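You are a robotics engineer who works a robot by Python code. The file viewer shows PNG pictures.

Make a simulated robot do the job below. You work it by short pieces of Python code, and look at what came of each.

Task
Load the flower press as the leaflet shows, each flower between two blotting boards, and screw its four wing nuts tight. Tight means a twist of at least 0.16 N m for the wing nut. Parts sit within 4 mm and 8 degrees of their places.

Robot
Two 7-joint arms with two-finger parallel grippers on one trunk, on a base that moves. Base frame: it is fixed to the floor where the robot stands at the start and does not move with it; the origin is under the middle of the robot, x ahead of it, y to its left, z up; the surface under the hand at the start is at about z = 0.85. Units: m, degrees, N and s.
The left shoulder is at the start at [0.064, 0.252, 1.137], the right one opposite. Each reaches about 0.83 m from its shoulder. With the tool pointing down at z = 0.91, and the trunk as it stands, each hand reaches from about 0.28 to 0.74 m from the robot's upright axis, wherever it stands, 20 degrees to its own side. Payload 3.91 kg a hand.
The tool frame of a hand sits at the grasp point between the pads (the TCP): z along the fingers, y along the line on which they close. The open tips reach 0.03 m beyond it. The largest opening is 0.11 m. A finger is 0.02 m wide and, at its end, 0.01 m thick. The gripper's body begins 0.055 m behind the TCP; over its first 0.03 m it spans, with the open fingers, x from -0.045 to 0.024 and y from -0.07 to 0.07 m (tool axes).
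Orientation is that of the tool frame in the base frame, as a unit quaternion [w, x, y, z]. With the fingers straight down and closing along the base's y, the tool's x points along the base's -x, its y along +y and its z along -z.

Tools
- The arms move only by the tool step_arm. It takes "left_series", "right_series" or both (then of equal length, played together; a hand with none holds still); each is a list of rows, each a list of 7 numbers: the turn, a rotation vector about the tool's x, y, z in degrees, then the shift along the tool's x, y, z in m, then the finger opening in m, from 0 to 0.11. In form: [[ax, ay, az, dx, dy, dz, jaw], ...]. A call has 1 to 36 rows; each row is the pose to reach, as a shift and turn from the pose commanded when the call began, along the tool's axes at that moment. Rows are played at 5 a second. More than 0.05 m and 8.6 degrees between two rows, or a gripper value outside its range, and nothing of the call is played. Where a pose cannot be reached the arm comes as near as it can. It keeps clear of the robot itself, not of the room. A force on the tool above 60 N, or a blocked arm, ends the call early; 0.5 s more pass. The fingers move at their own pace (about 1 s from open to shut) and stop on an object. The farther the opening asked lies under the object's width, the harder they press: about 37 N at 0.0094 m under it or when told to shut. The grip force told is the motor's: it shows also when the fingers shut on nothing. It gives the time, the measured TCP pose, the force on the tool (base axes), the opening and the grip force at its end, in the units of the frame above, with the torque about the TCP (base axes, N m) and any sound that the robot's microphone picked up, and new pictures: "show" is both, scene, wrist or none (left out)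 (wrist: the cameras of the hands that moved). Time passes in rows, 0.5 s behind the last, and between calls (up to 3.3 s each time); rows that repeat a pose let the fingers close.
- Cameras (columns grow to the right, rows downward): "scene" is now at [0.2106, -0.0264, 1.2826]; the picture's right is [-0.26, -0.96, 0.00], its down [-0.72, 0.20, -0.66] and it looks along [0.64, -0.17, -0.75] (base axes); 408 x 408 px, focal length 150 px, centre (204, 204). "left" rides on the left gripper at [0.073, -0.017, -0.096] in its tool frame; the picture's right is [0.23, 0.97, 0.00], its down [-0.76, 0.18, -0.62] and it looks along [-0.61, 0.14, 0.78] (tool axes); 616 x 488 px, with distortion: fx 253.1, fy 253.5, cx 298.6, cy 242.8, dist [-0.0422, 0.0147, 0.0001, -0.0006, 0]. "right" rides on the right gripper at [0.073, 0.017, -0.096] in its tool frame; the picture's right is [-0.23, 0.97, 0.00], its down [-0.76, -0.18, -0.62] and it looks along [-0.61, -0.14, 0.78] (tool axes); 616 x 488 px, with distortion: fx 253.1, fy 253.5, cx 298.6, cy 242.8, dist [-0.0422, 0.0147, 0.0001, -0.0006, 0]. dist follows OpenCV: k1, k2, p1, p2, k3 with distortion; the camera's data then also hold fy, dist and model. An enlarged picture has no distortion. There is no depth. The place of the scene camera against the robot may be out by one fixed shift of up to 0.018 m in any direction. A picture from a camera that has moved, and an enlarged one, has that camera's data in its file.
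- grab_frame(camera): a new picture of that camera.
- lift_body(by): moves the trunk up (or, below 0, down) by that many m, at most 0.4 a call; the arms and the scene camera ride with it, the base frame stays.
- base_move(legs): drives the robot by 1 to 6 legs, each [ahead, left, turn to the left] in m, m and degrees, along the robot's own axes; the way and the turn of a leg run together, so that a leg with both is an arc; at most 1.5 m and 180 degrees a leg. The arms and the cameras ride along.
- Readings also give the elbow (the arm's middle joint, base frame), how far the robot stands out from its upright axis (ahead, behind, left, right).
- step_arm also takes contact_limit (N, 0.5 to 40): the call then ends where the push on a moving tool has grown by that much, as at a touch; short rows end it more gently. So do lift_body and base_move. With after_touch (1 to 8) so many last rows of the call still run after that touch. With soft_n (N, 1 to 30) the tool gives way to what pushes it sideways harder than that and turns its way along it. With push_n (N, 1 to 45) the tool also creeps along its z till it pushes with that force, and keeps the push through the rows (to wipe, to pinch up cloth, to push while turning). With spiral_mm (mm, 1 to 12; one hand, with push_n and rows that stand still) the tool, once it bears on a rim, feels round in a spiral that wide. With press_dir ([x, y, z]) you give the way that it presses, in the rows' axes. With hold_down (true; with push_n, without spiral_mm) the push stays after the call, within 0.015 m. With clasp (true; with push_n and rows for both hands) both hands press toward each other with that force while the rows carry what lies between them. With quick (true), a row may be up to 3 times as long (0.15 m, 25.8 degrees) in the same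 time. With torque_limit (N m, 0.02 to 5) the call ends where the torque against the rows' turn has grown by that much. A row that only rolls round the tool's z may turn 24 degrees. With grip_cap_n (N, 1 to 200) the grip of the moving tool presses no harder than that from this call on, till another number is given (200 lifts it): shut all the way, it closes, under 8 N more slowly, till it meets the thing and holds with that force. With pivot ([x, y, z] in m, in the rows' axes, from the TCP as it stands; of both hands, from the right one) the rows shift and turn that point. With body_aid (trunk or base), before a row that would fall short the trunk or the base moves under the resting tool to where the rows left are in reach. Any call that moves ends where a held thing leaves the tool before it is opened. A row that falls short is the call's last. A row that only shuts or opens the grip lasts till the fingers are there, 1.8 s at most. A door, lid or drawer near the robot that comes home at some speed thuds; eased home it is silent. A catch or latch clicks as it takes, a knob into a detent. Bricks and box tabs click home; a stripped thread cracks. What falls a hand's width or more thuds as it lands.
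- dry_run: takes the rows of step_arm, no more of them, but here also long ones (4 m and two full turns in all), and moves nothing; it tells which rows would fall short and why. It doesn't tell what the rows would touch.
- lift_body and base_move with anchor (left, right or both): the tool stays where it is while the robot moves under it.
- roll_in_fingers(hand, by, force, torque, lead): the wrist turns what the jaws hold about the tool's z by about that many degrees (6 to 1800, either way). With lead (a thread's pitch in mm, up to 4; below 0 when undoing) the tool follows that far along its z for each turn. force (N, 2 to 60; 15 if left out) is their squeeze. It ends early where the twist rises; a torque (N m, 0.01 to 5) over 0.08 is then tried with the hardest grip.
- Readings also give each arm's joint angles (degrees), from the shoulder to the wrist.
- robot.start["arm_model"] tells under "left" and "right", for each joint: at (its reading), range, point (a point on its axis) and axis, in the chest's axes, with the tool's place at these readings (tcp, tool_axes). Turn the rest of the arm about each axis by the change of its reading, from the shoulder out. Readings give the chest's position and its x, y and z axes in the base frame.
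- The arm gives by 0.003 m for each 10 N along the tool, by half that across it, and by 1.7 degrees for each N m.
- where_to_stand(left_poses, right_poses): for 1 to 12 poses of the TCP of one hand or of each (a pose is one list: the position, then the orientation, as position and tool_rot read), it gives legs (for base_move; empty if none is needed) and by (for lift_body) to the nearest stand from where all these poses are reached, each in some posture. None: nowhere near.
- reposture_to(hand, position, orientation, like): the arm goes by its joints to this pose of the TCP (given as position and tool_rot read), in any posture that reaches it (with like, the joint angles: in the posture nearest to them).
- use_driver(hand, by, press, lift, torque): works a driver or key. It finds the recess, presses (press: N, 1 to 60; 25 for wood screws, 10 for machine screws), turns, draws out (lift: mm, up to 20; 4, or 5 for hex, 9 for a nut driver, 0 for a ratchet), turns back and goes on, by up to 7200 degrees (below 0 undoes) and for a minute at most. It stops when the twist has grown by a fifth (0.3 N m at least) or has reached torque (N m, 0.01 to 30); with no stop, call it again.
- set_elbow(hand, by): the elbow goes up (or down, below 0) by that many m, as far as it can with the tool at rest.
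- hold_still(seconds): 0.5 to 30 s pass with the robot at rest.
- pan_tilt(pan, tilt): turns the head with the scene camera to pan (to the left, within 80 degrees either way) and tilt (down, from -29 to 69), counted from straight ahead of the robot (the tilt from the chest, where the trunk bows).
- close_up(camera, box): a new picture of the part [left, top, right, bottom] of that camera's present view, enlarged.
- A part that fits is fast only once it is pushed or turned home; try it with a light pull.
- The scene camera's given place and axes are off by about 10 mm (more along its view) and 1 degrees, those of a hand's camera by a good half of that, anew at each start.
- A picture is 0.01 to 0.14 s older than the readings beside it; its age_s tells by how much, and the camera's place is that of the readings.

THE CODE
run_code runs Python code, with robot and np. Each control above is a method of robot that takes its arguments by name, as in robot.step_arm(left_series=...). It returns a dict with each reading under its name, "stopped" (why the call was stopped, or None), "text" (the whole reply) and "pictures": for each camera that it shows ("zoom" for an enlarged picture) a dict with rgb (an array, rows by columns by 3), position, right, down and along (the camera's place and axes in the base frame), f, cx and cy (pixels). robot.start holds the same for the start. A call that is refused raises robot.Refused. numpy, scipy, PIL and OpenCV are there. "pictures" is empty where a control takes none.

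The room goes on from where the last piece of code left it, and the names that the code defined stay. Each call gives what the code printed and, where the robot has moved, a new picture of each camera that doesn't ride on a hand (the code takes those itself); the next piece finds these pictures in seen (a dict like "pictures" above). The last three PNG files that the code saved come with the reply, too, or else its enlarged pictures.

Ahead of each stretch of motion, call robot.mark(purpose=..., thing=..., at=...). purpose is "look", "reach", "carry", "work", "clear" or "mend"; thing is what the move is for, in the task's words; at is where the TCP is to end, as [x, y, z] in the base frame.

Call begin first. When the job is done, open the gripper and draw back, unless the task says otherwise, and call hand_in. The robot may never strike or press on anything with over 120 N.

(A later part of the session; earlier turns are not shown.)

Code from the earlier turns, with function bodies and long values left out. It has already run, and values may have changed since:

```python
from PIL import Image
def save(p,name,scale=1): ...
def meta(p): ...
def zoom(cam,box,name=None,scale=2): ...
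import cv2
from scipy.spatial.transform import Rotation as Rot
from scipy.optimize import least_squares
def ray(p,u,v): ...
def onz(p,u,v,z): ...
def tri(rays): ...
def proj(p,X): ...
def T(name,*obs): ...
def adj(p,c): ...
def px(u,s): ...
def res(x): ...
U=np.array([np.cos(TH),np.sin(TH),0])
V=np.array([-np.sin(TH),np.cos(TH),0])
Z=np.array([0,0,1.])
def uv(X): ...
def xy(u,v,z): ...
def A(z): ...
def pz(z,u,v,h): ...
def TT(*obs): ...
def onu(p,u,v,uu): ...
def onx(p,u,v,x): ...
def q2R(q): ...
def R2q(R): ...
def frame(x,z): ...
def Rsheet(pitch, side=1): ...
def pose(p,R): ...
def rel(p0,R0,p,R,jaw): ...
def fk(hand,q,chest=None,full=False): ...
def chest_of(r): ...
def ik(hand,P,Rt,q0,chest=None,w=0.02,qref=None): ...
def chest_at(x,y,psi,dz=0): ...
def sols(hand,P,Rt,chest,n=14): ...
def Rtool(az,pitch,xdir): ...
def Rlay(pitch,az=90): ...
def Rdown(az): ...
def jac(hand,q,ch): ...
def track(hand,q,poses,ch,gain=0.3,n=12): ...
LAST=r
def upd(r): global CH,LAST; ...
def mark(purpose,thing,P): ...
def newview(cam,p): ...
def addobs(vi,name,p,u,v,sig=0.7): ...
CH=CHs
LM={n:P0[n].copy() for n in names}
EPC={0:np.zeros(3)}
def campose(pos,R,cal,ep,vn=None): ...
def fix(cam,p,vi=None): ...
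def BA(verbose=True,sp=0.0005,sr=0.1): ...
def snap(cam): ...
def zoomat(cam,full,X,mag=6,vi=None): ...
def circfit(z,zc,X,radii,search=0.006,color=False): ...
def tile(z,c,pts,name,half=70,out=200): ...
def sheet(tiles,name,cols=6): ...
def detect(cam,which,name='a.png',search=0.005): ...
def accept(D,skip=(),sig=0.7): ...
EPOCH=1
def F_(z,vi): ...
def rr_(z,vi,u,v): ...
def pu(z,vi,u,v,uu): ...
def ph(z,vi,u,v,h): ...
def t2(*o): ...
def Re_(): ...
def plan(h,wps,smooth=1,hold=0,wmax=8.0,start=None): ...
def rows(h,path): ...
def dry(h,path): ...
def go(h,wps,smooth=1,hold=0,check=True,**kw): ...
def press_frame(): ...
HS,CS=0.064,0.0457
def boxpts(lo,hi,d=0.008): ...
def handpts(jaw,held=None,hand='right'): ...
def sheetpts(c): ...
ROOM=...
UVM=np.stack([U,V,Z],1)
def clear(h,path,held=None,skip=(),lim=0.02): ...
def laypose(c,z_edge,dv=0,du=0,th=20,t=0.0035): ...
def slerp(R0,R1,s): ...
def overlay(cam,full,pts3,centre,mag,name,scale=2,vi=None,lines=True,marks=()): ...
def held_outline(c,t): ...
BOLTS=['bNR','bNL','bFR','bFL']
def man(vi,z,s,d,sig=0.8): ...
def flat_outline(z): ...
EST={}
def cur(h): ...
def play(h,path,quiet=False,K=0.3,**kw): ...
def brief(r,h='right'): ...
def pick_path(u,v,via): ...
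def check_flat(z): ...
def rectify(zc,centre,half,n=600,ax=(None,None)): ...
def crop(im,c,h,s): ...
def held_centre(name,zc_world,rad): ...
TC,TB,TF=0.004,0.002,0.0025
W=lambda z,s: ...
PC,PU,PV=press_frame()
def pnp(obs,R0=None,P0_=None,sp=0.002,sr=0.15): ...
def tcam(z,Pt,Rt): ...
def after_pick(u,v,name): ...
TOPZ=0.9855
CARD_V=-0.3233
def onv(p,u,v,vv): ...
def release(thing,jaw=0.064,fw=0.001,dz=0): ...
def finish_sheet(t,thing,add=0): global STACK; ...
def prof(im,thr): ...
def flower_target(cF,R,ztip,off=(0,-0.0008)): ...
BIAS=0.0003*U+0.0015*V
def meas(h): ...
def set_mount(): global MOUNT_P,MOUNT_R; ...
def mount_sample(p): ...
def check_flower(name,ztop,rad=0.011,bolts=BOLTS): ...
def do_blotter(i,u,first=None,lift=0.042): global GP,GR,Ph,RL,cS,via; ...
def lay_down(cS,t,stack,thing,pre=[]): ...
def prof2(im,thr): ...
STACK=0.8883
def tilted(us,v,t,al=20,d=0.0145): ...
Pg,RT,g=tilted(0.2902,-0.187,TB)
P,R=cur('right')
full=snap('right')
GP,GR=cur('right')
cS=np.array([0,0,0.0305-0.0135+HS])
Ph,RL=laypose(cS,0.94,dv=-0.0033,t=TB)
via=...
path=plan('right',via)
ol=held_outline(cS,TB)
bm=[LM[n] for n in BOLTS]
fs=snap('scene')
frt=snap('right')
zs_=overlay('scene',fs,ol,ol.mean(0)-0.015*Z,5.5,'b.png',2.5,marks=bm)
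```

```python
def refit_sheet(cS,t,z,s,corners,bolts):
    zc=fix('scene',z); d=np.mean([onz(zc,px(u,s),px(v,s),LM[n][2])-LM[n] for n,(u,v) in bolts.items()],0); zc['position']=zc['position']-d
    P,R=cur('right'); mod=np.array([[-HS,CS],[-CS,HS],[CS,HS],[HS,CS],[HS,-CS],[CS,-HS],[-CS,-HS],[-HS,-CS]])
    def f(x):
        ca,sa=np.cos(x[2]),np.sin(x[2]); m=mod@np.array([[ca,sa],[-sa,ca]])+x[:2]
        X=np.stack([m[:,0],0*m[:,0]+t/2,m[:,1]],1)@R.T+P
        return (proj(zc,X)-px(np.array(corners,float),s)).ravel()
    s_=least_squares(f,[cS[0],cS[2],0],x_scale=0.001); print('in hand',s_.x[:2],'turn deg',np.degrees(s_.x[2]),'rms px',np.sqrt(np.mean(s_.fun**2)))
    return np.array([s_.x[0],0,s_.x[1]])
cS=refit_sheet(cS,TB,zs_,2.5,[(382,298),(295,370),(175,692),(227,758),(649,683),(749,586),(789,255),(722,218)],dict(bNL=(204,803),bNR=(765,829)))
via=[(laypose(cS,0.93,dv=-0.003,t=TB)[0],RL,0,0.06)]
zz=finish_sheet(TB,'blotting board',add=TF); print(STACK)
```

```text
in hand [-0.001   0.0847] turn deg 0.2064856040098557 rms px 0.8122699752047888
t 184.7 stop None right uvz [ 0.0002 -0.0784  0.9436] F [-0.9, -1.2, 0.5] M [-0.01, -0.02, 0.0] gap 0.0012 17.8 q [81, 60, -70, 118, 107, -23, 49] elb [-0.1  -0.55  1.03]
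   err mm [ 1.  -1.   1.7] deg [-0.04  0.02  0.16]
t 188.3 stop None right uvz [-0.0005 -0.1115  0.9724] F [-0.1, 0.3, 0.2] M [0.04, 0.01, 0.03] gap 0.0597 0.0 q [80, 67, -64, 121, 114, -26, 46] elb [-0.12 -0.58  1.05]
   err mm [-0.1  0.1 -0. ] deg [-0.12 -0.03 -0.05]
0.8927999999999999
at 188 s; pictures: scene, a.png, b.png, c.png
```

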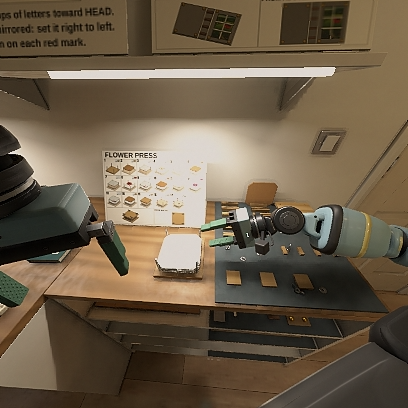

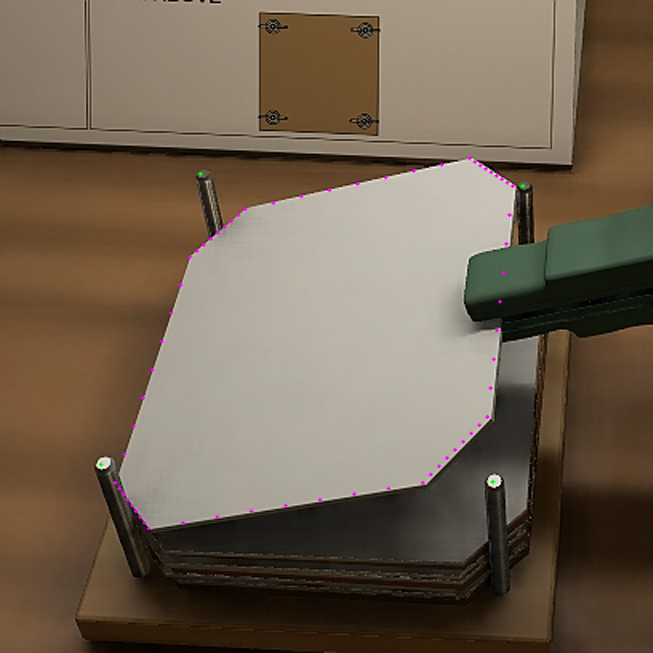

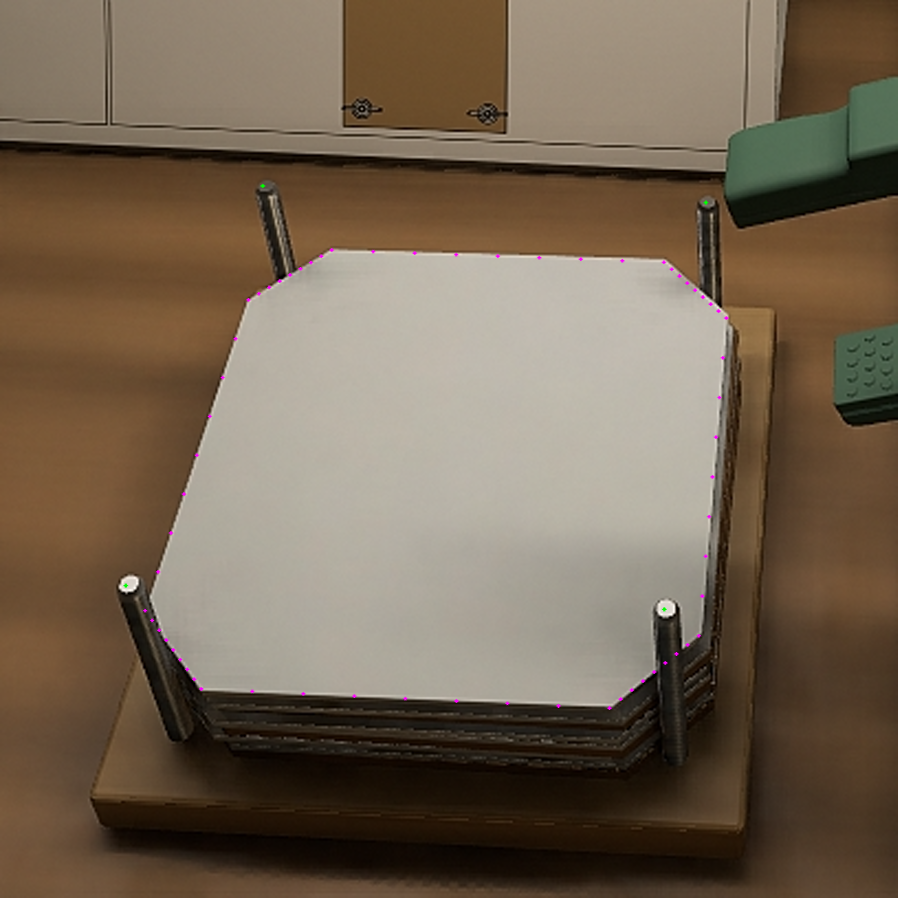

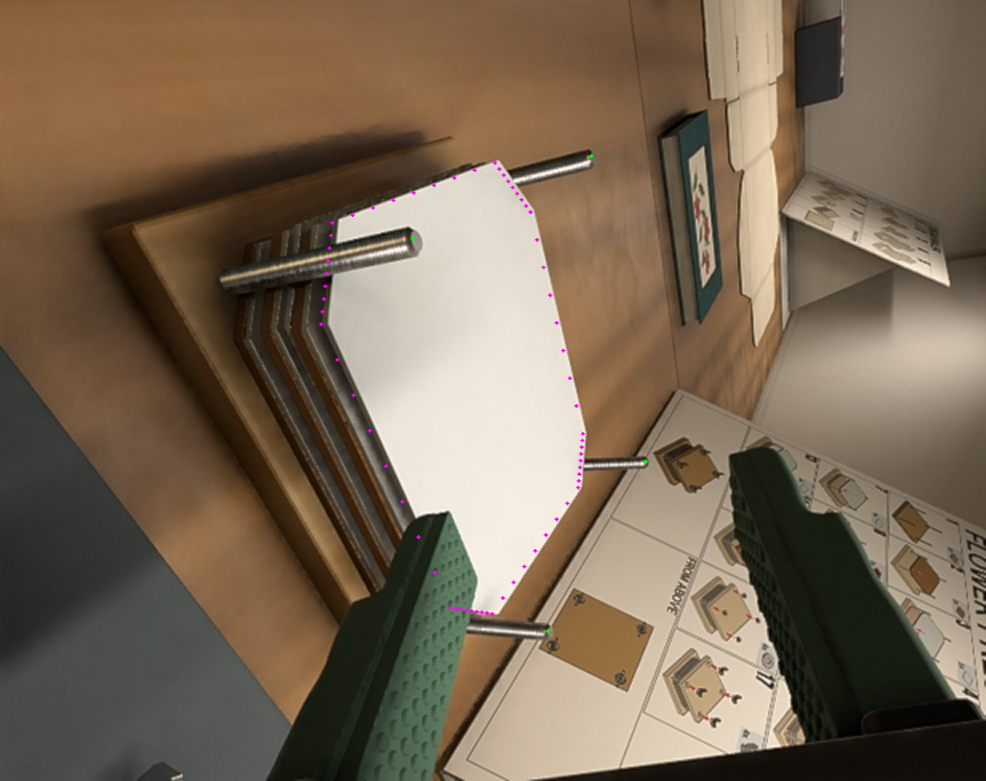

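```python
Pg,RT,g=tilted(0.2922,CARD_V-0.0005,TC,al=22,d=0.017); print(uv(Pg),g)
path=plan('right',[(xy(0.0,-0.17,1.02),slerp(RL,RT,0.3),0.03,0.2),(xy(0.1,-0.28,1.045),slerp(RL,RT,0.8),0.024,0.2),(xy(0.23,CARD_V,1.04),RT,0.024,0.2),(Pg-0.036*RT[:,2],RT,0.024,0.12),(Pg-0.012*RT[:,2],RT,0.022,0.07)])
clear('right',path+[(Pg,RT,0.02)]); t=dry('right',path+[(Pg,RT,0.02)]); assert 'every row' in t,t
mark('reach','brown card',Pg)
r=play('right',path)
r=play('right',plan('right',[(Pg,RT,0.02,0.024)],smooth=0),contact_limit=4)
assert not r['stopped']
full=snap('right'); mount_sample(full); P,R=cur('right')
top=[xy(0.2922,CARD_V-0.0005+s*CS,TOPZ) for s in (1,-1)]+[xy(0.2922,CARD_V-0.0005-HS,TOPZ-HS+CS)]
z=overlay('right',full,None,P+0.02*R[:,2]+0.01*R[:,0],1.0,'a.png',1.8,marks=top)
```

```text
[ 0.2834 -0.3238  0.9987] 0.010077047506337655
clearance mm: {'fing-card4': (5.2, 21), 'body-wall': (8.4, 21), 'fing-wall': (11.8, 21)} rows 22
t 193.0 stop None right uvz [ 0.2793 -0.3234  1.0096] F [0.0, 0.5, -0.7] M [0.0, 0.0, -0.01] gap 0.0215 0.0 q [112, 51, -71, 69, 68, -85, -53] elb [-0.04 -0.49  1.12]
   err mm [ 0.3  0.4 -0.2] deg [-0.13 -0.04  0.11]
t 194.2 stop None right uvz [ 0.2837 -0.3243  0.9987] F [0.2, 0.5, 0.7] M [-0.01, -0.02, -0.01] gap 0.0196 0.0 q [111, 50, -71, 68, 68, -84, -54] elb [-0.05 -0.48  1.12]
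   err mm [ 0.3 -0.5  0. ] deg [ 0.02 -0.03  0.14]
cam-tcp mm [ 1.2 -0.1  0.1] mean [-0.2  0.3  0.3]
at 194 s; pictures: scene, a.png
```

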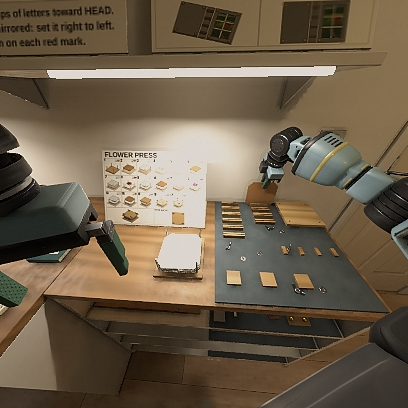

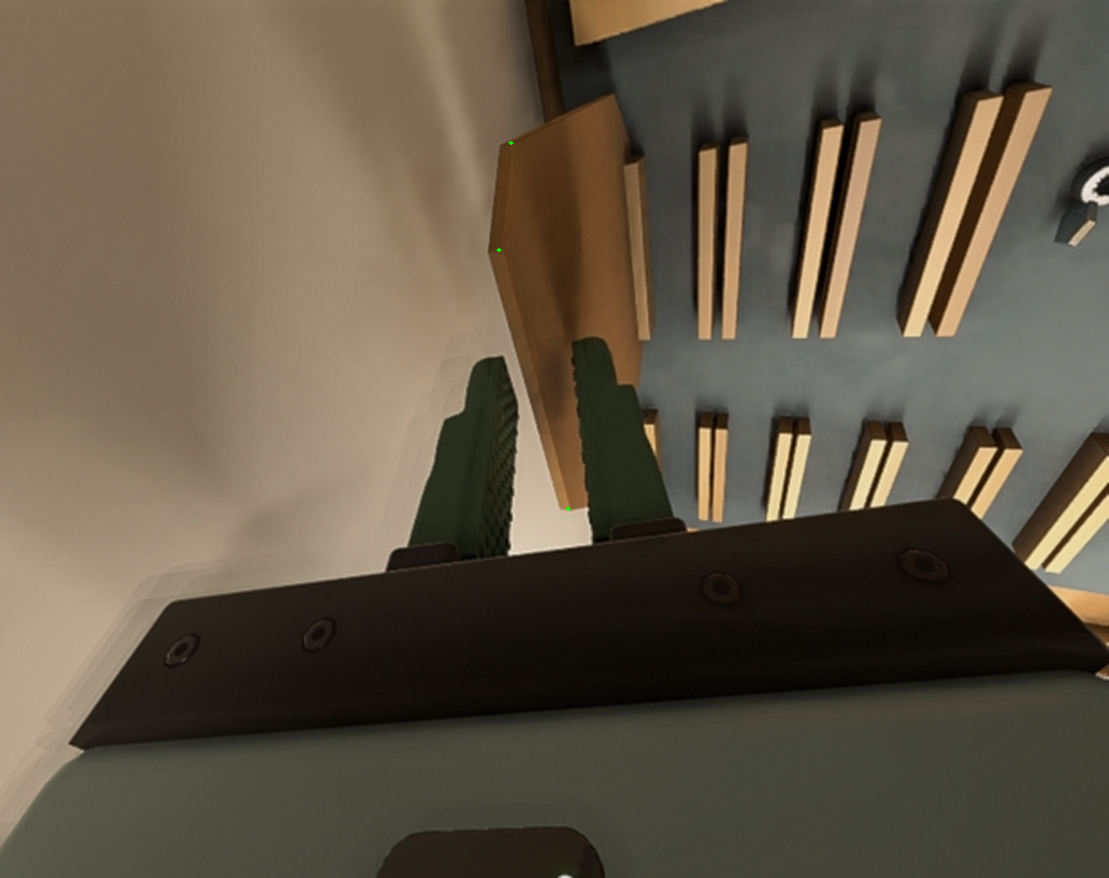

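```python
P,R=cur('right')
r=play('right',[(P+0.0005*U,RT,0.0)],grip_cap_n=30)
assert np.linalg.norm(r['right_contact_force'])<8
ROOM.pop('card4'); GP,GR=cur('right'); cS=np.array([0,0,0.0305-0.013+HS])
Ph,RL=laypose(cS,0.94,dv=-0.0033,t=TC)
via=[(GP+0.014*Z-0.0012*U,RT,0,0.04),(GP+0.026*Z-0.012*U,RT,0,0.08),(GP+0.04*Z-0.07*U,RT,0,0.15),(xy(0.11,-0.29,1.06),slerp(RT,RL,0.2),0,0.2),(xy(0.01,-0.17,1.05),slerp(RT,RL,0.7),0,0.2),(Ph+0.012*Z,RL,0,0.2),(Ph,RL,0,0.1)]
path=plan('right',via)
clear('right',path,sheetpts(cS),skip=('railC','mat','table','wall')); t=dry('right',path); assert 'every row' in t,t
mark('carry','brown card',Ph)
r=play('right',path)
ol=held_outline(cS,TC); bm=[LM[n] for n in BOLTS]
fs=snap('scene'); frt=snap('right'); mount_sample(frt)
zs_=overlay('scene',fs,ol,ol.mean(0)-0.015*Z,5.5,'b.png',2.5,marks=bm); zr_=overlay('right',frt,ol,ol.mean(0),1.5,'c.png',1.8,marks=bm)
```

```text
t 195.5 stop None right uvz [ 0.2834 -0.3247  0.9986] F [-4.5, 0.2, 0.4] M [0.02, 0.55, 0.05] gap 0.0083 27.5 q [111, 50, -71, 67, 68, -84, -54] elb [-0.05 -0.48  1.12]
   err mm [-0.6 -0.8 -0.1] deg [-0.04  0.96 -0.02]
clearance mm: {'held-bNR': (15.8, 17), 'held-bNL': (19.6, 22)} rows 23
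t 200.4 stop None right uvz [ 0.0002 -0.0767  0.9907] F [1.1, 0.2, -0.6] M [0.01, 0.01, -0.01] gap 0.0028 37.0 q [85, 61, -67, 121, 103, -26, 59] elb [-0.1  -0.55  1.05]
   err mm [ 0.   0.4 -0.9] deg [ 0.01 -0.52 -0.08]
cam-tcp mm [0.3 0.3 0.8] mean [-0.1  0.3  0.4]
at 200 s; pictures: scene, b.png, c.png
```

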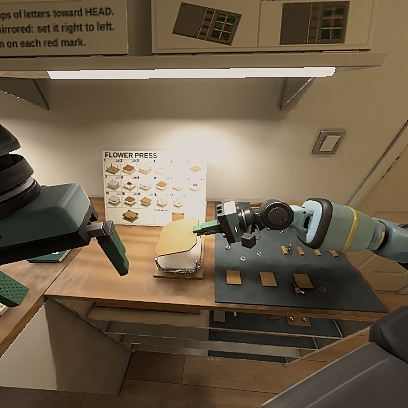

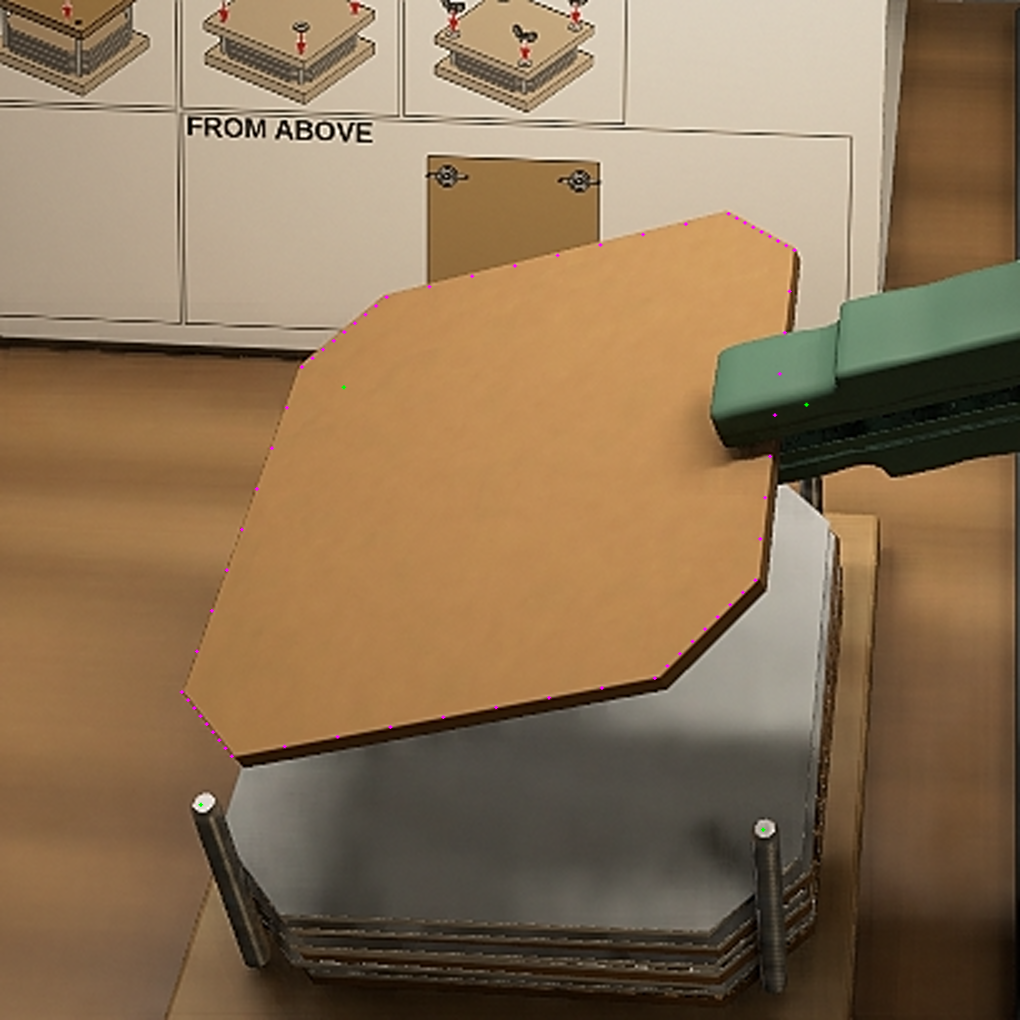

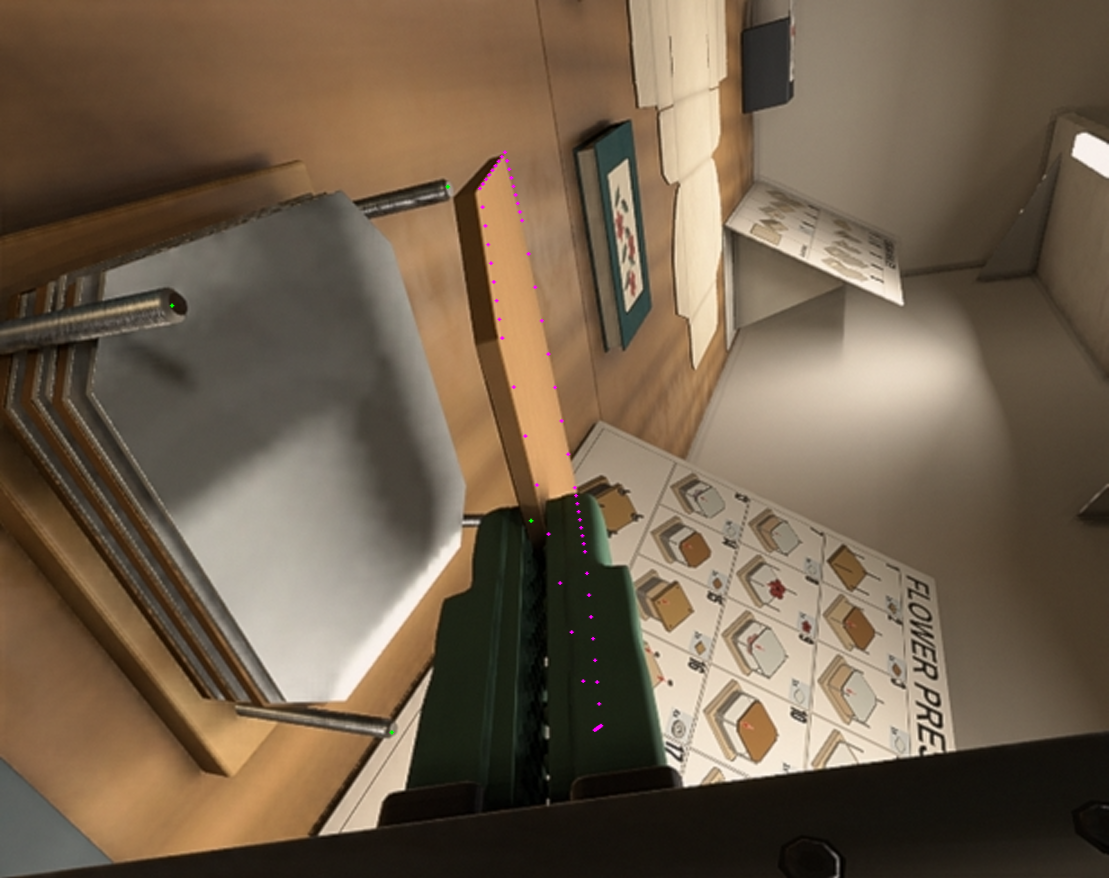

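```python
via=[(laypose(cS,0.93,dv=-0.003,t=TC)[0],RL,0,0.06)]
zz=finish_sheet(TC,'brown card'); print(STACK)
```

```text
t 202.1 stop None right uvz [ 0.0005 -0.0761  0.9446] F [-1.9, -2.2, 0.7] M [0.06, 0.03, 0.06] gap 0.0028 36.5 q [79, 60, -67, 118, 105, -24, 51] elb [-0.1  -0.54  1.03]
   err mm [ 0.3 -1.4 -1.6] deg [-0.12 -0.09  0.09]
0.8927999999999999
at 203 s; pictures: scene, a.png
```

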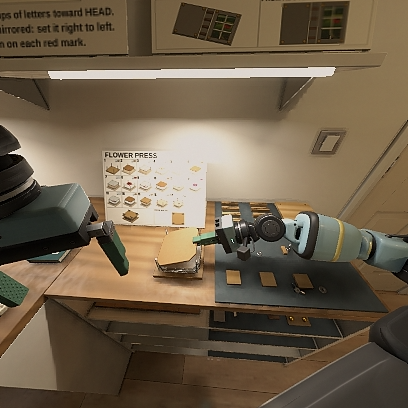

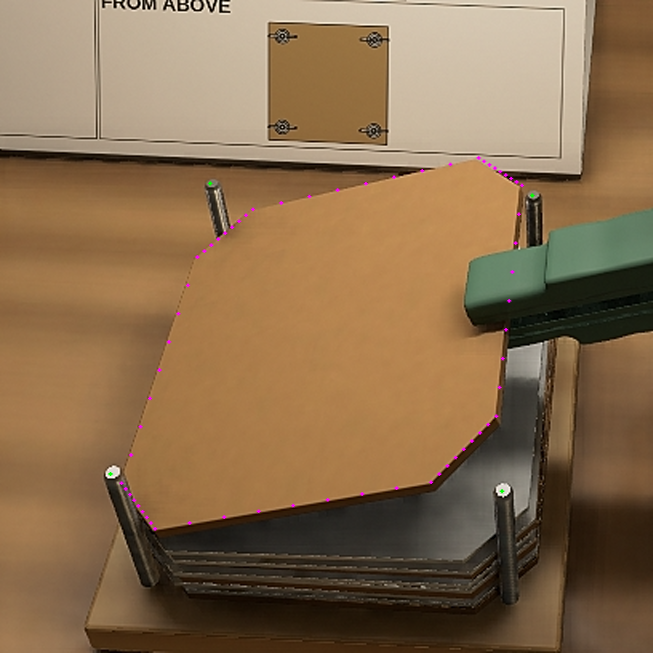

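```python
P,R=cur('right'); EST['right']=(P+0.0004*PU,R)
r=release('brown card',fw=0.0); STACK+=TC
zs_,zr_=check_flat(STACK); print(STACK)
zsO=zoom('scene',[262,185,342,265],'a.png',2.4)
```

```text
t 208.0 stop None right uvz [ 0.0006 -0.1096  0.9756] F [-0.2, -0.2, -0.6] M [-0.02, 0.01, -0.02] gap 0.0598 0.0 q [78, 66, -61, 121, 112, -27, 48] elb [-0.12 -0.57  1.04]
   err mm [-0.1  0.5 -0.2] deg [ 0.16  0.03 -0.03]
0.8967999999999999
at 208 s; pictures: scene, b.png, c.png, a.png
```

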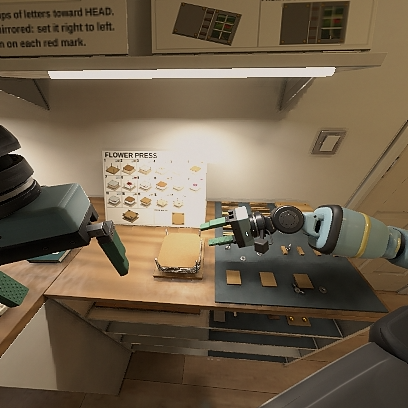

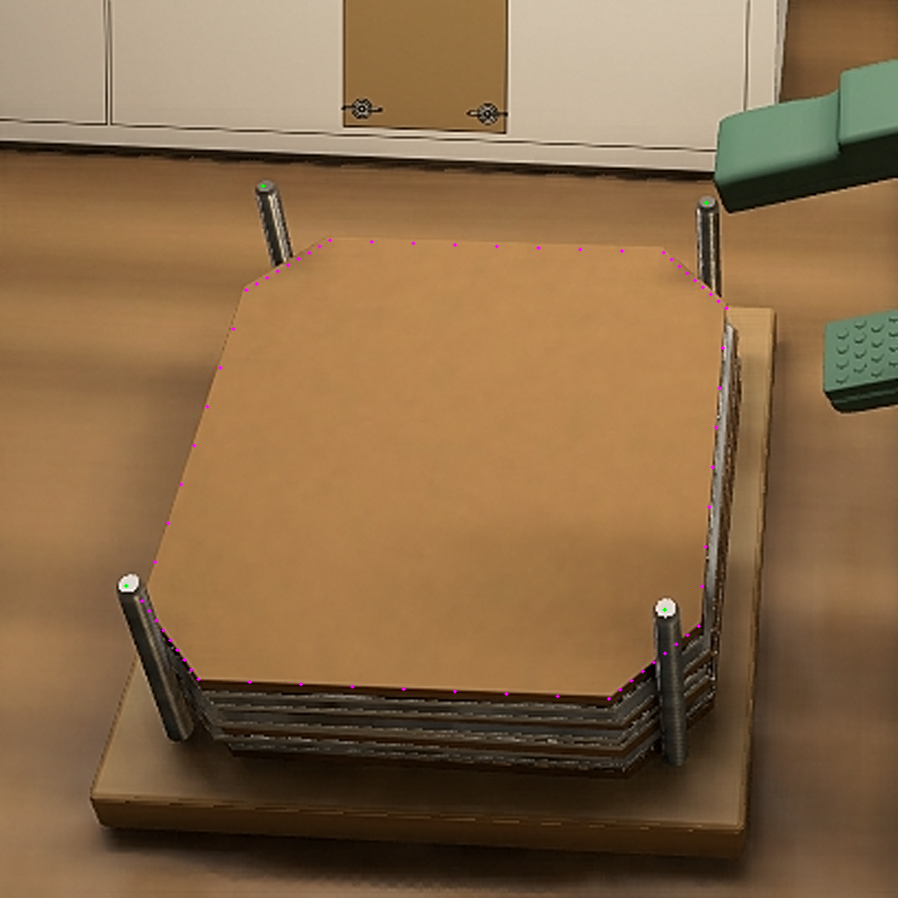

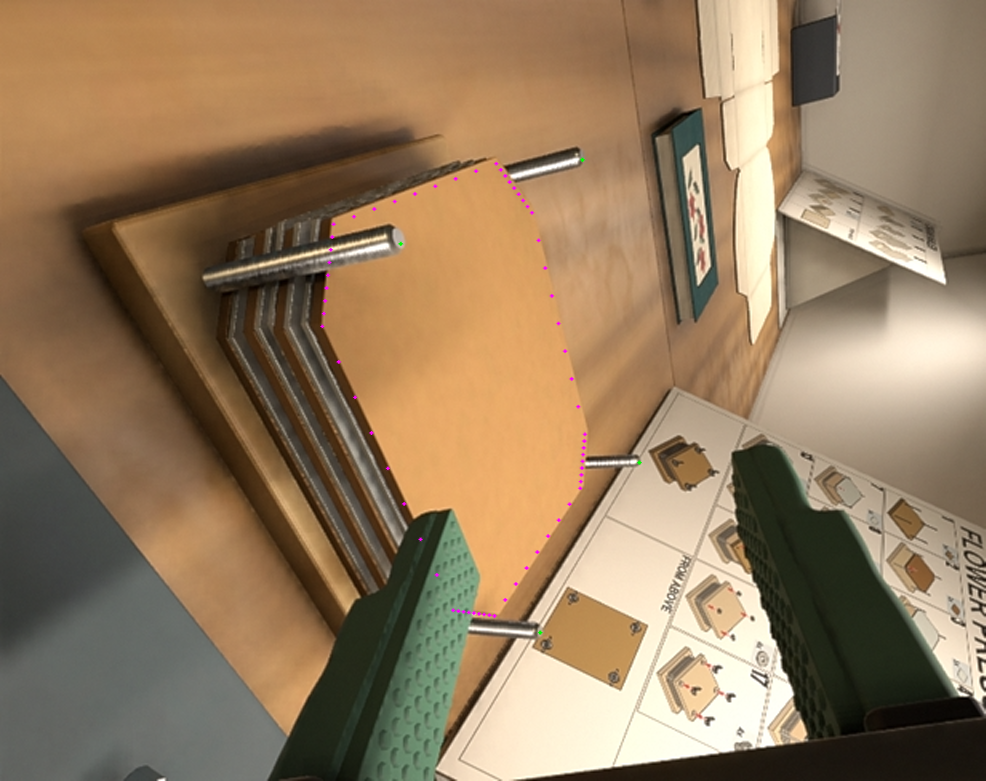

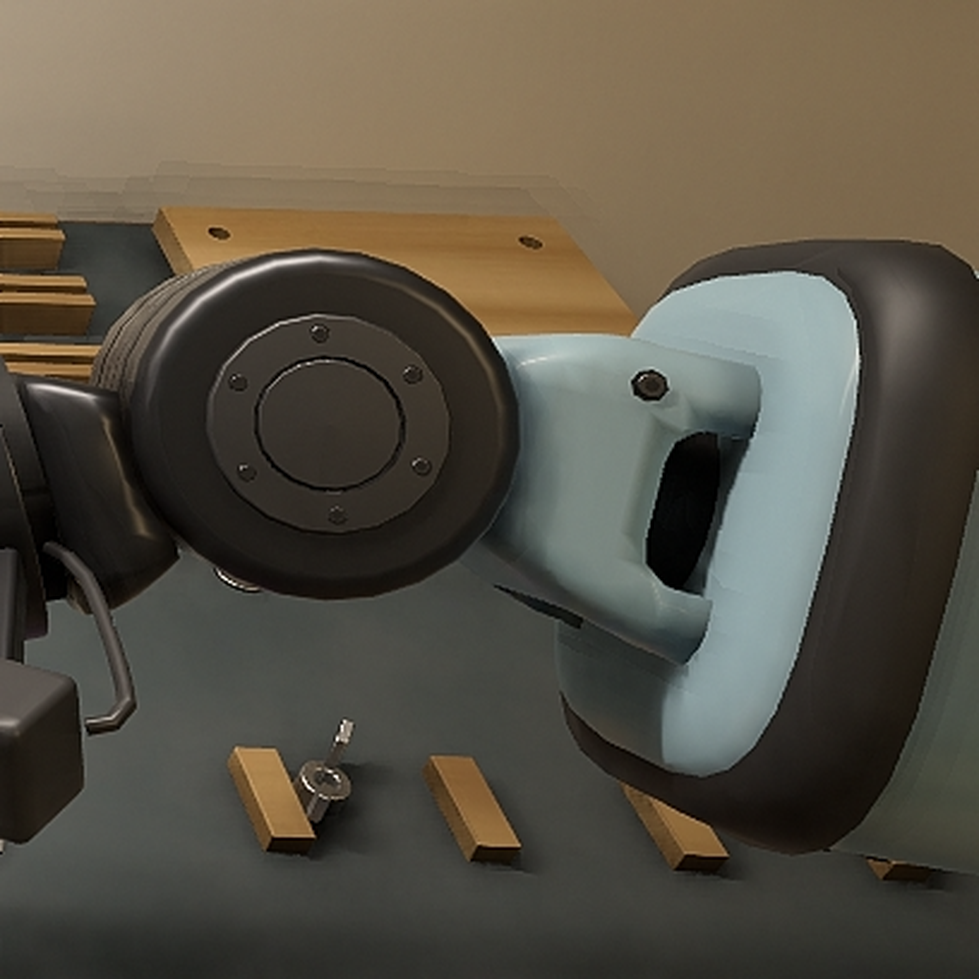

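```python
print([ (n,np.round(uv(LM[n]),4).tolist()) for n in ('lhNL','lhNR','lhFL','lhFR','lcNL','lcNLb','wC','matNL')])
print('table right',ph('zsB',0,1019,868,0.8525),ph('zsB',0,672,350,0.8525),ph('zrB',1,75,275,0.8525),'mat right',ph('zsB',0,1019,912,0.8565),ph('zsB',0,648,365,0.8565),ph('zrB',1,117,280,0.8565))
print('shoulder',uv(fk('right',LAST['right_joint angles'],CH,True)[2][1]))
for b in (45,55,65,75,90):
    Rg=Rlay(0,b); Pg=xy(0.215,-0.554,0.873)-0.015*Rg[:,2]
    pth=plan('right',[(xy(0.04,-0.4,0.99),slerp(RL,Rg,0.4),0.04,0.22),(Pg-0.06*Rg[:,2]+0.06*Z,Rg,0.04,0.22),(Pg-0.04*Rg[:,2],Rg,0.04,0.1),(Pg,Rg,0.03,0.1)])
    print(b,dry('right',pth))
    out=track('right',LAST['right_joint angles'],[(p[0],p[1]) for p in pth[::4]+pth[-1:]],CH,n=3); print('    ',np.round(out[-1][0]),out[-1][3],max(o[2] for o in out))
```

```text
[('lhNL', [0.1686, -0.4206, 0.877]), ('lhNR', [0.1684, -0.5372, 0.877]), ('lhFL', [0.2849, -0.4209, 0.877]), ('lhFR', [0.2848, -0.5374, 0.8771]), ('lcNL', [0.1521, -0.4032, 0.876]), ('lcNLb', [0.1516, -0.4041, 0.8663]), ('wC', [0.1275, -0.3805, 0.8584]), ('matNL', [-0.1339, -0.1142, 0.8547])]
table right [-0.041  -0.5682  0.8525] [ 0.1679 -0.5719  0.8525] [ 0.1527 -0.573   0.8525] mat right [-0.0562 -0.5565  0.8565] [ 0.1571 -0.5566  0.8565] [ 0.1529 -0.5558  0.8565]
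shoulder [-0.3495 -0.3491  1.1334]
45 every row is in reach
     [ 170.  110. -147.   58.  164.  -55.  -23.] [-0.2706 -0.6603  1.0407] 0.14552639531169917
55 every row is in reach
     [ 54.  55.  -2.  25. 143. -84. -16.] [-0.1458 -0.5627  0.9769] 0.15375373554013308
65 right hand would fall short: row 14, 15, 16, 17, 18, 19, 20 (row 14: the arm is stretched; short by 0.023 m and 2.0 degrees; the last pose is in reach with the trunk moved by -0.1 m; with body_aid the robot looks for a place from which the rows are in reach)
     [  82.   51.  -24.    2.  137. -108.  -23.] [-0.0767 -0.5125  1.0307] 0.18581513458368892
75 right hand would fall short: row 13, 14, 15, 16, 17, 18, 19, 20, 21 (row 13: the arm is stretched; short by 0.005 m and 0.0 degrees; the last pose is in reach with the trunk moved by -0.2 m; with body_aid the robot looks for a place from which the rows are in reach)
     [ 78.  69. -12.  19. 152. -97.  -0.] [-0.1299 -0.5948  1.0782] 0.2472404961756187
90 right hand would fall short: row 12, 13, 14, 15, 16, 17, 18, 19, 20, 21 (row 12: joint 6 at its end (1 is at the shoulder); short by 0.008 m and 0.0 degrees; no clear posture reaches the last pose from here; it does with the base 0.0 m ahead and -0.1 to the left and the trunk moved by -0.3; with body_aid the robot looks for a place from which the rows are in reach)
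     [ 111.   33.  -64.    2.  110. -115.  -42.] [-0.0185 -0.3915  1.116 ] 0.28774247534314484
at 208 s; pictures: scene
```

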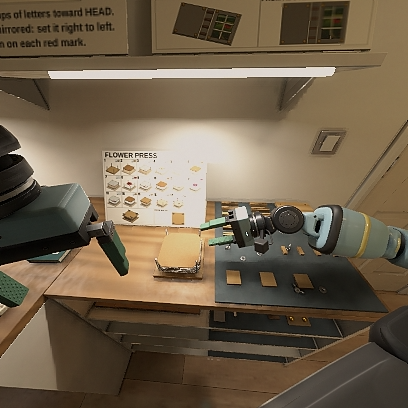

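```python
P,R=cur('right'); gap=LAST['right_finger_gap']
frt=snap('right'); zf=zoomat('right',frt,P+R@[0.009,gap/2+0.008,0.005],4); tc=tcam(zf,P,R)
g1=np.linspace(-0.03,0.036,1320); g2=np.linspace(-0.004,0.026,600)
def profimg(z,sg):
    tc=tcam(z,P,R)
    X=P+np.stack([np.full((600,1320),0.0088),np.broadcast_to(sg*(gap/2+g2[:,None]),(600,1320)),np.broadcast_to(g1[None,:],(600,1320))],-1)@R.T
    q=proj(tc,X.reshape(-1,3)).reshape(600,1320,2).astype(np.float32)
    im=cv2.remap(np.asarray(z['rgb']).astype(np.uint8),q[...,0],q[...,1],cv2.INTER_CUBIC); im=(255*(im/255.)**0.6).astype(np.uint8)
    for k in range(-30,36,5): x=int((k+30)*20); cv2.line(im,(x,0),(x,599),(255,255,0),1); cv2.putText(im,str(k),(x+2,14),0,0.5,(255,0,0),1)
    for k in range(0,26,5): y=int((k+4)*20); cv2.line(im,(0,y),(1319,y),(255,255,0),1); cv2.putText(im,str(k),(2,y-3),0,0.5,(255,0,0),1)
    return im
zf2=zoomat('right',frt,P+R@[0.009,-gap/2-0.008,0.005],4)
Image.fromarray(np.vstack([profimg(zf,1),profimg(zf2,-1)])).save('a.png')
zs_=zoomat('scene',snap('scene'),P+R@[0,0,-0.005],8); save(zs_,'b.png',2.4)
```

```text
at 208 s; pictures: a.png, b.png
```

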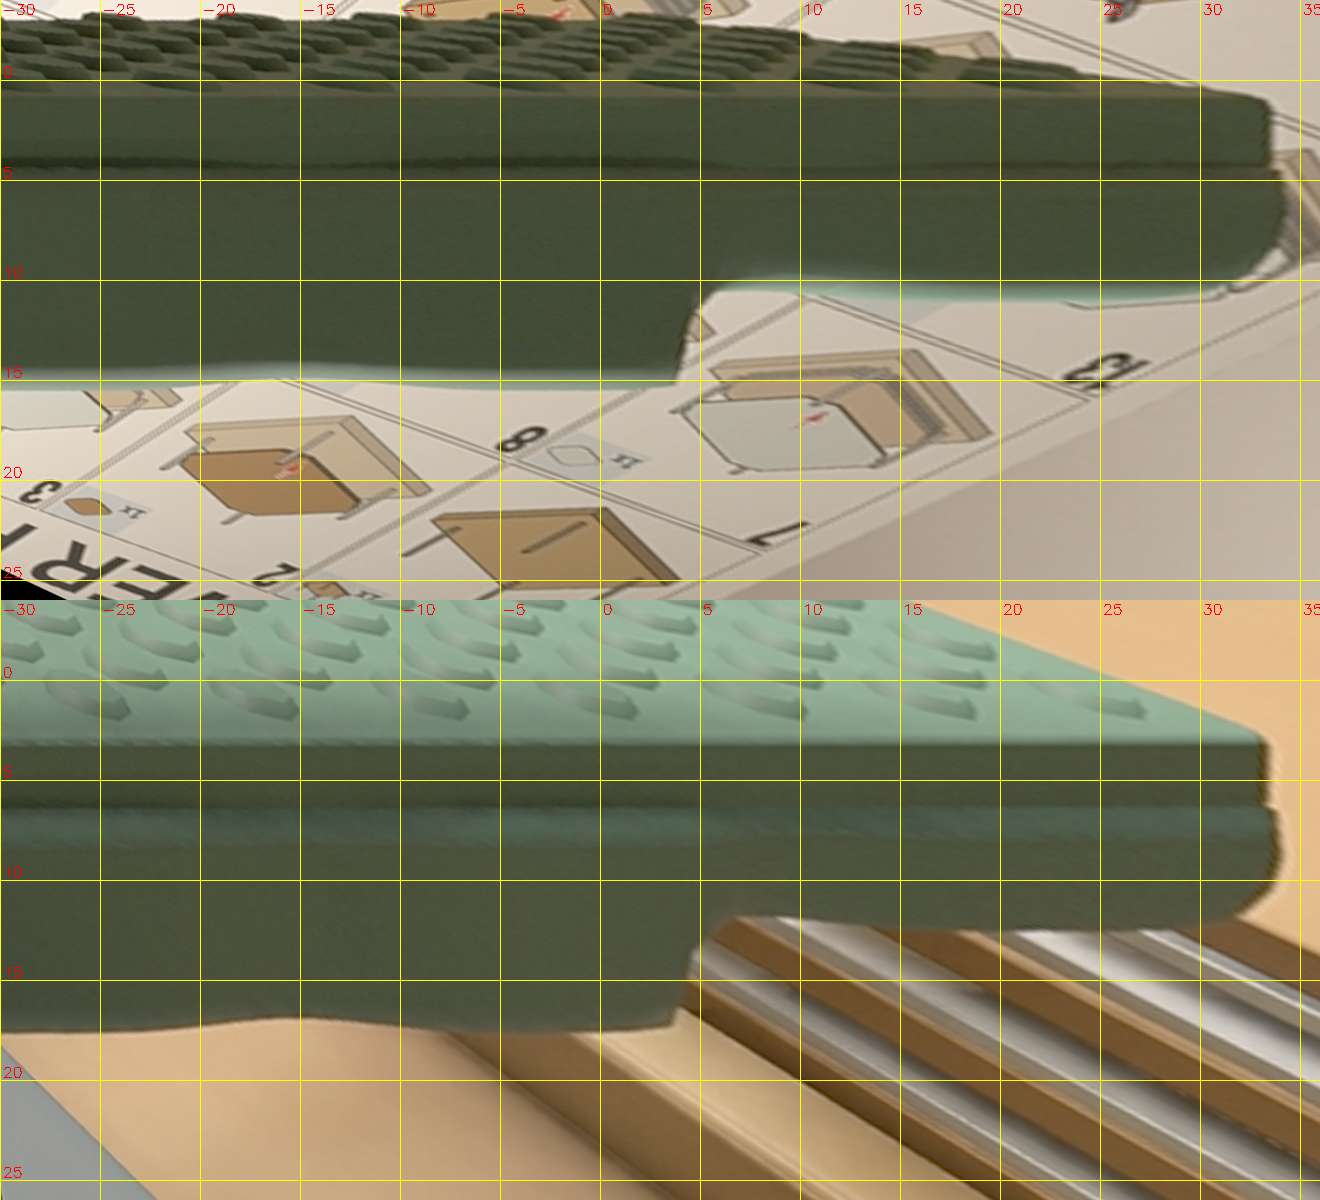

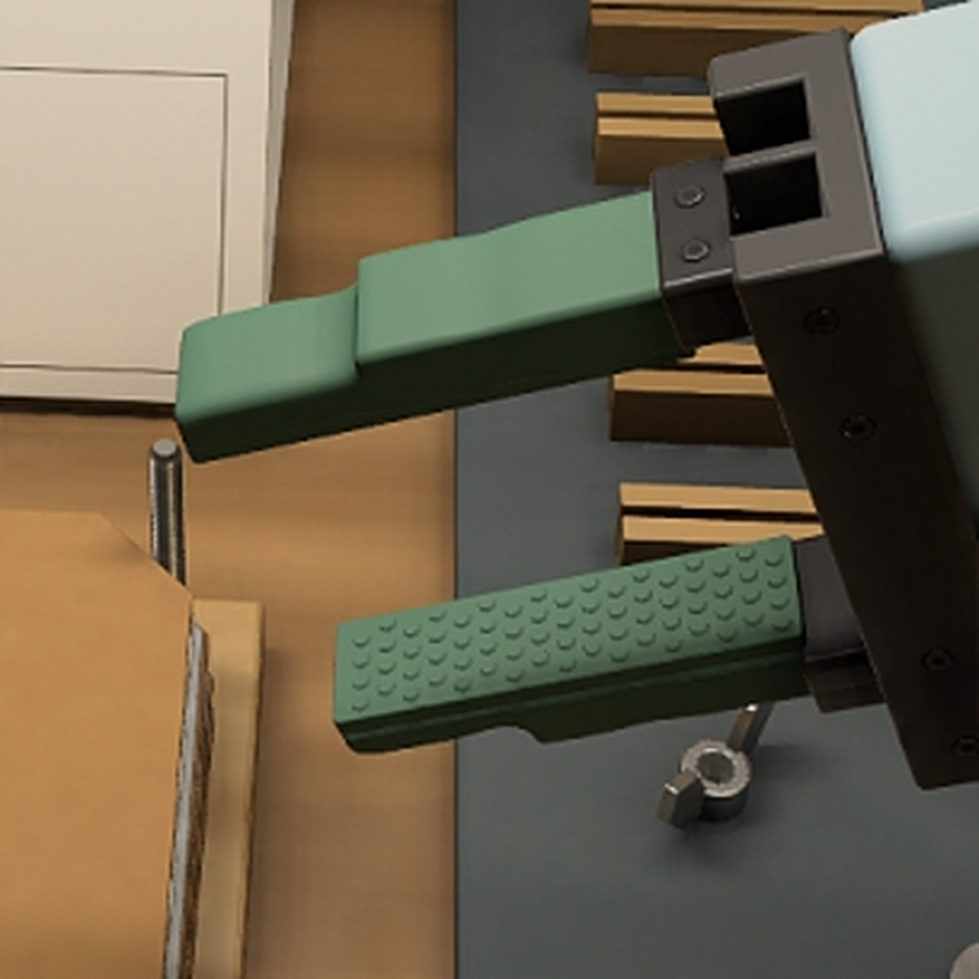

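```python
def to_robot(P,R):
    Re,t=Re_(); return Re.T@(P-t-BIAS),Re.T@R
for b in (75,82,90):
    Rg=Rlay(3,b); Pg=xy(0.212,-0.554,0.873)-0.008*Rg[:,2]
    ps=[pose(*to_robot(p,Rg)) for p in (Pg,Pg-0.05*Rg[:,2],Pg+0.06*Z)]
    print(b,robot.where_to_stand(right_poses=ps)['text'].replace('\n',' '))
x0,y0,h0=LAST['robot x, y, heading']
def chest_move(du,dv,dpsi,dz=0):
    Rz=Rot.from_euler('z',dpsi,degrees=True).as_matrix(); b=np.array([x0,y0,0]); return (b+du*U+dv*V+Rz@(CH[0]-b)+dz*Z,Rz@CH[1])
for b in (80,90):
  Rg=Rlay(3,b); Pg=xy(0.212,-0.554,0.873)-0.008*Rg[:,2]
  for du,dv in ((0,-0.25),(0,-0.33),(0.04,-0.3),(0,-0.4)):
    ch=chest_move(du,dv,0); print(b,du,dv,'shoulder',uv(fk('right',LAST['right_joint angles'],ch,True)[2][1]))
    for q0 in ([60,45,-50,60,140,-70,0],[90,40,-85,60,160,-70,0]):
        q,e=ik('right',Pg,Rg,np.array(q0,float),ch,w=0.01); pts=fk('right',q,ch,True)[2]; f=pts[3]-pts[5]; f/=np.linalg.norm(f)
        print('     ',np.round(q),round(e,1),'elbow',uv(pts[3]),'forearm in tool',Rg.T@f)
P,Rt,pts,_=fk('right',[113,42,-70,50,76,-102,-62],CH,True); f=pts[3]-pts[5]; print('card3 forearm in tool',Rt.T@f/np.linalg.norm(f))
P,Rt,pts,_=fk('right',[116.7,56.3,-80.1,80.1,88.5,-99.8,-45.3],CH,True); f=pts[3]-pts[5]; print('card1',Rt.T@f/np.linalg.norm(f))
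P,Rt,pts,_=fk('right',[110,20,-85,91,84,-93,-5],CH,True); f=pts[3]-pts[5]; print('purple',Rt.T@f/np.linalg.norm(f))
```

```text
75 legs: [[0.0, -0.15, 0.0]] by: -0.2
82 legs: [[-0.075, -0.3, 0.0]] by: -0.1
90 legs: [[-0.075, -0.3, 0.0]] by: -0.2
80 0 -0.25 shoulder [-0.3495 -0.5991  1.1334]
      [ 63.  50. -34.  52. 151. -70. -12.] 0.0 elbow [-0.1192 -0.7724  0.9644] forearm in tool [ 0.9339  0.2494 -0.2562]
      [ 68.  54. -48.  52. 163. -68. -17.] 0.0 elbow [-0.1123 -0.7809  0.984 ] forearm in tool [ 0.9071  0.3117 -0.2829]
80 0 -0.33 shoulder [-0.3495 -0.6791  1.1334]
      [ 64.  45. -36.  59. 147. -60.  -9.] 0.0 elbow [-0.113  -0.828   0.9502] forearm in tool [ 0.883   0.1944 -0.4273]
      [ 70.  50. -53.  59. 163. -57. -17.] 0.0 elbow [-0.1019 -0.8399  0.9769] forearm in tool [ 0.8408  0.2792 -0.4638]
80 0.04 -0.3 shoulder [-0.3095 -0.6491  1.1334]
      [ 53.  52. -31.  71. 151. -57. -10.] 0.0 elbow [-0.108  -0.8438  0.9514] forearm in tool [ 0.8579  0.1958 -0.4751]
      [ 59.  57. -44.  71. 163. -54. -17.] 0.0 elbow [-0.0973 -0.8537  0.976 ] forearm in tool [ 0.8184  0.2742 -0.505 ]
80 0 -0.4 shoulder [-0.3495 -0.7491  1.1334]
      [ 66.  39. -38.  60. 143. -53.  -7.] 0.0 elbow [-0.1024 -0.865   0.9406] forearm in tool [ 0.8283  0.1575 -0.5377]
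      [ 74.  45. -57.  60. 163. -49. -16.] 0.0 elbow [-0.0876 -0.8793  0.9718] forearm in tool [ 0.773   0.2564 -0.5802]
90 0 -0.25 shoulder [-0.3495 -0.5991  1.1334]
      [ 76.  43. -41.  30. 147. -89. -16.] 0.0 elbow [-0.0792 -0.7242  0.9819] forearm in tool [0.9434 0.3236 0.0722]
      [ 80.  46. -60.  30. 163. -88. -20.] 0.0 elbow [-0.0746 -0.7301  0.9959] forearm in tool [0.9285 0.3678 0.0505]
90 0 -0.33 shoulder [-0.3495 -0.6791  1.1334]
      [ 73.  40. -41.  42. 146. -77. -12.] 0.0 elbow [-0.0827 -0.791   0.9662] forearm in tool [ 0.9549  0.2613 -0.1412]
      [ 80.  44. -61.  42. 163. -75. -18.] 0.0 elbow [-0.0741 -0.8006  0.9884] forearm in tool [ 0.9269  0.3315 -0.1761]
90 0.04 -0.3 shoulder [-0.3095 -0.6491  1.1334]
      [ 62.  49. -37.  59. 149. -72. -11.] 0.0 elbow [-0.08   -0.8176  0.9584] forearm in tool [ 0.9462  0.2318 -0.226 ]
      [ 69.  54. -54.  59. 163. -69. -17.] 0.0 elbow [-0.0693 -0.8278  0.985 ] forearm in tool [ 0.9115  0.3159 -0.2636]
90 0 -0.4 shoulder [-0.3495 -0.7491  1.1334]
      [ 75.  35. -42.  45. 143. -70. -10.] 0.0 elbow [-0.0767 -0.8308  0.9586] forearm in tool [ 0.9353  0.2301 -0.2688]
      [ 81.  39. -63.  45. 163. -67. -17.] 0.0 elbow [-0.0654 -0.8421  0.9841] forearm in tool [ 0.8987  0.3108 -0.3096]
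card3 forearm in tool [0.376  0.9082 0.1836]
card1 [0.6211 0.7658 0.1666]
purple [0.9823 0.183  0.0417]
at 208 s; pictures: scene
```

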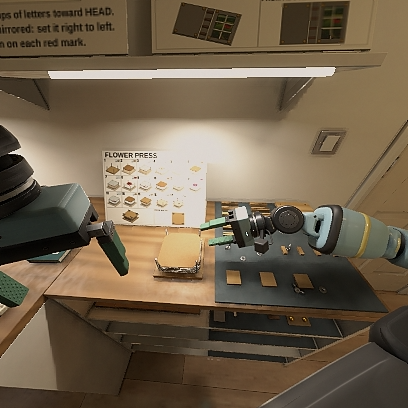

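```python
def base_step(du,dv,turn=0,purpose='reach',thing='lid'):
    global EPOCH
    h=np.radians(LAST['robot x, y, heading'][2]); d=du*U+dv*V
    leg=[float(d[0]*np.cos(h)+d[1]*np.sin(h)),float(-d[0]*np.sin(h)+d[1]*np.cos(h)),float(turn)]
    mark(purpose,thing,cur('right')[0]+d)
    r=upd(robot.base_move(legs=[leg])); EPOCH+=1; EPC[EPOCH]=EPC[EPOCH-1].copy(); EST.clear(); print(leg,r['robot x, y, heading']); brief(r); brief(r,'left'); return r
for n in ('f1','s1','s1x','s2','s3','s5','s6','s7','s8'): pass
r=base_step(0.03,-0.27)
Ds=detect('scene',['wA','wB','wC','wD','lhNL','lhNR','lhFL','lhFR','n3','n4'],'a.png',0.004)
```

```text
[-0.06966891988569957, -0.2625761634306511, 0.0] [-0.0229, -0.2468, 10.4]
t 210.8 stop None right uvz [ 0.032  -0.3816  0.9771] F [-0.8, 1.1, 0.6] M [0.04, -0.03, 0.04] gap 0.0598 0.1 q [78, 66, -61, 121, 112, -27, 48] elb [-0.09 -0.84  1.04]
t 210.8 stop None left uvz [-0.1754 -0.1916  1.13  ] F [0.8, -0.5, -0.7] M [0.04, -0.03, 0.0] gap 0.1098 0.0 q [122, 25, -60, 119, -68, 116, -80] elb [-0.25  0.07  1.18]
wA off mm [ 0.1 -0.6]; wB off mm [ 0.2 -0.5]; wC off mm [ 0.  -0.4]; wD off mm [-0.2 -0.5]; lhNL off mm [3.5 4. ]; lhNR off mm [-3.6  0.9]; lhFL off mm [ 0.2 -0.1]; lhFR off mm [0.  0.1]; n3 off mm [ 0.1 -0.3]; n4 off mm [-0.2 -0.8];
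at 211 s; pictures: scene, a.png
```

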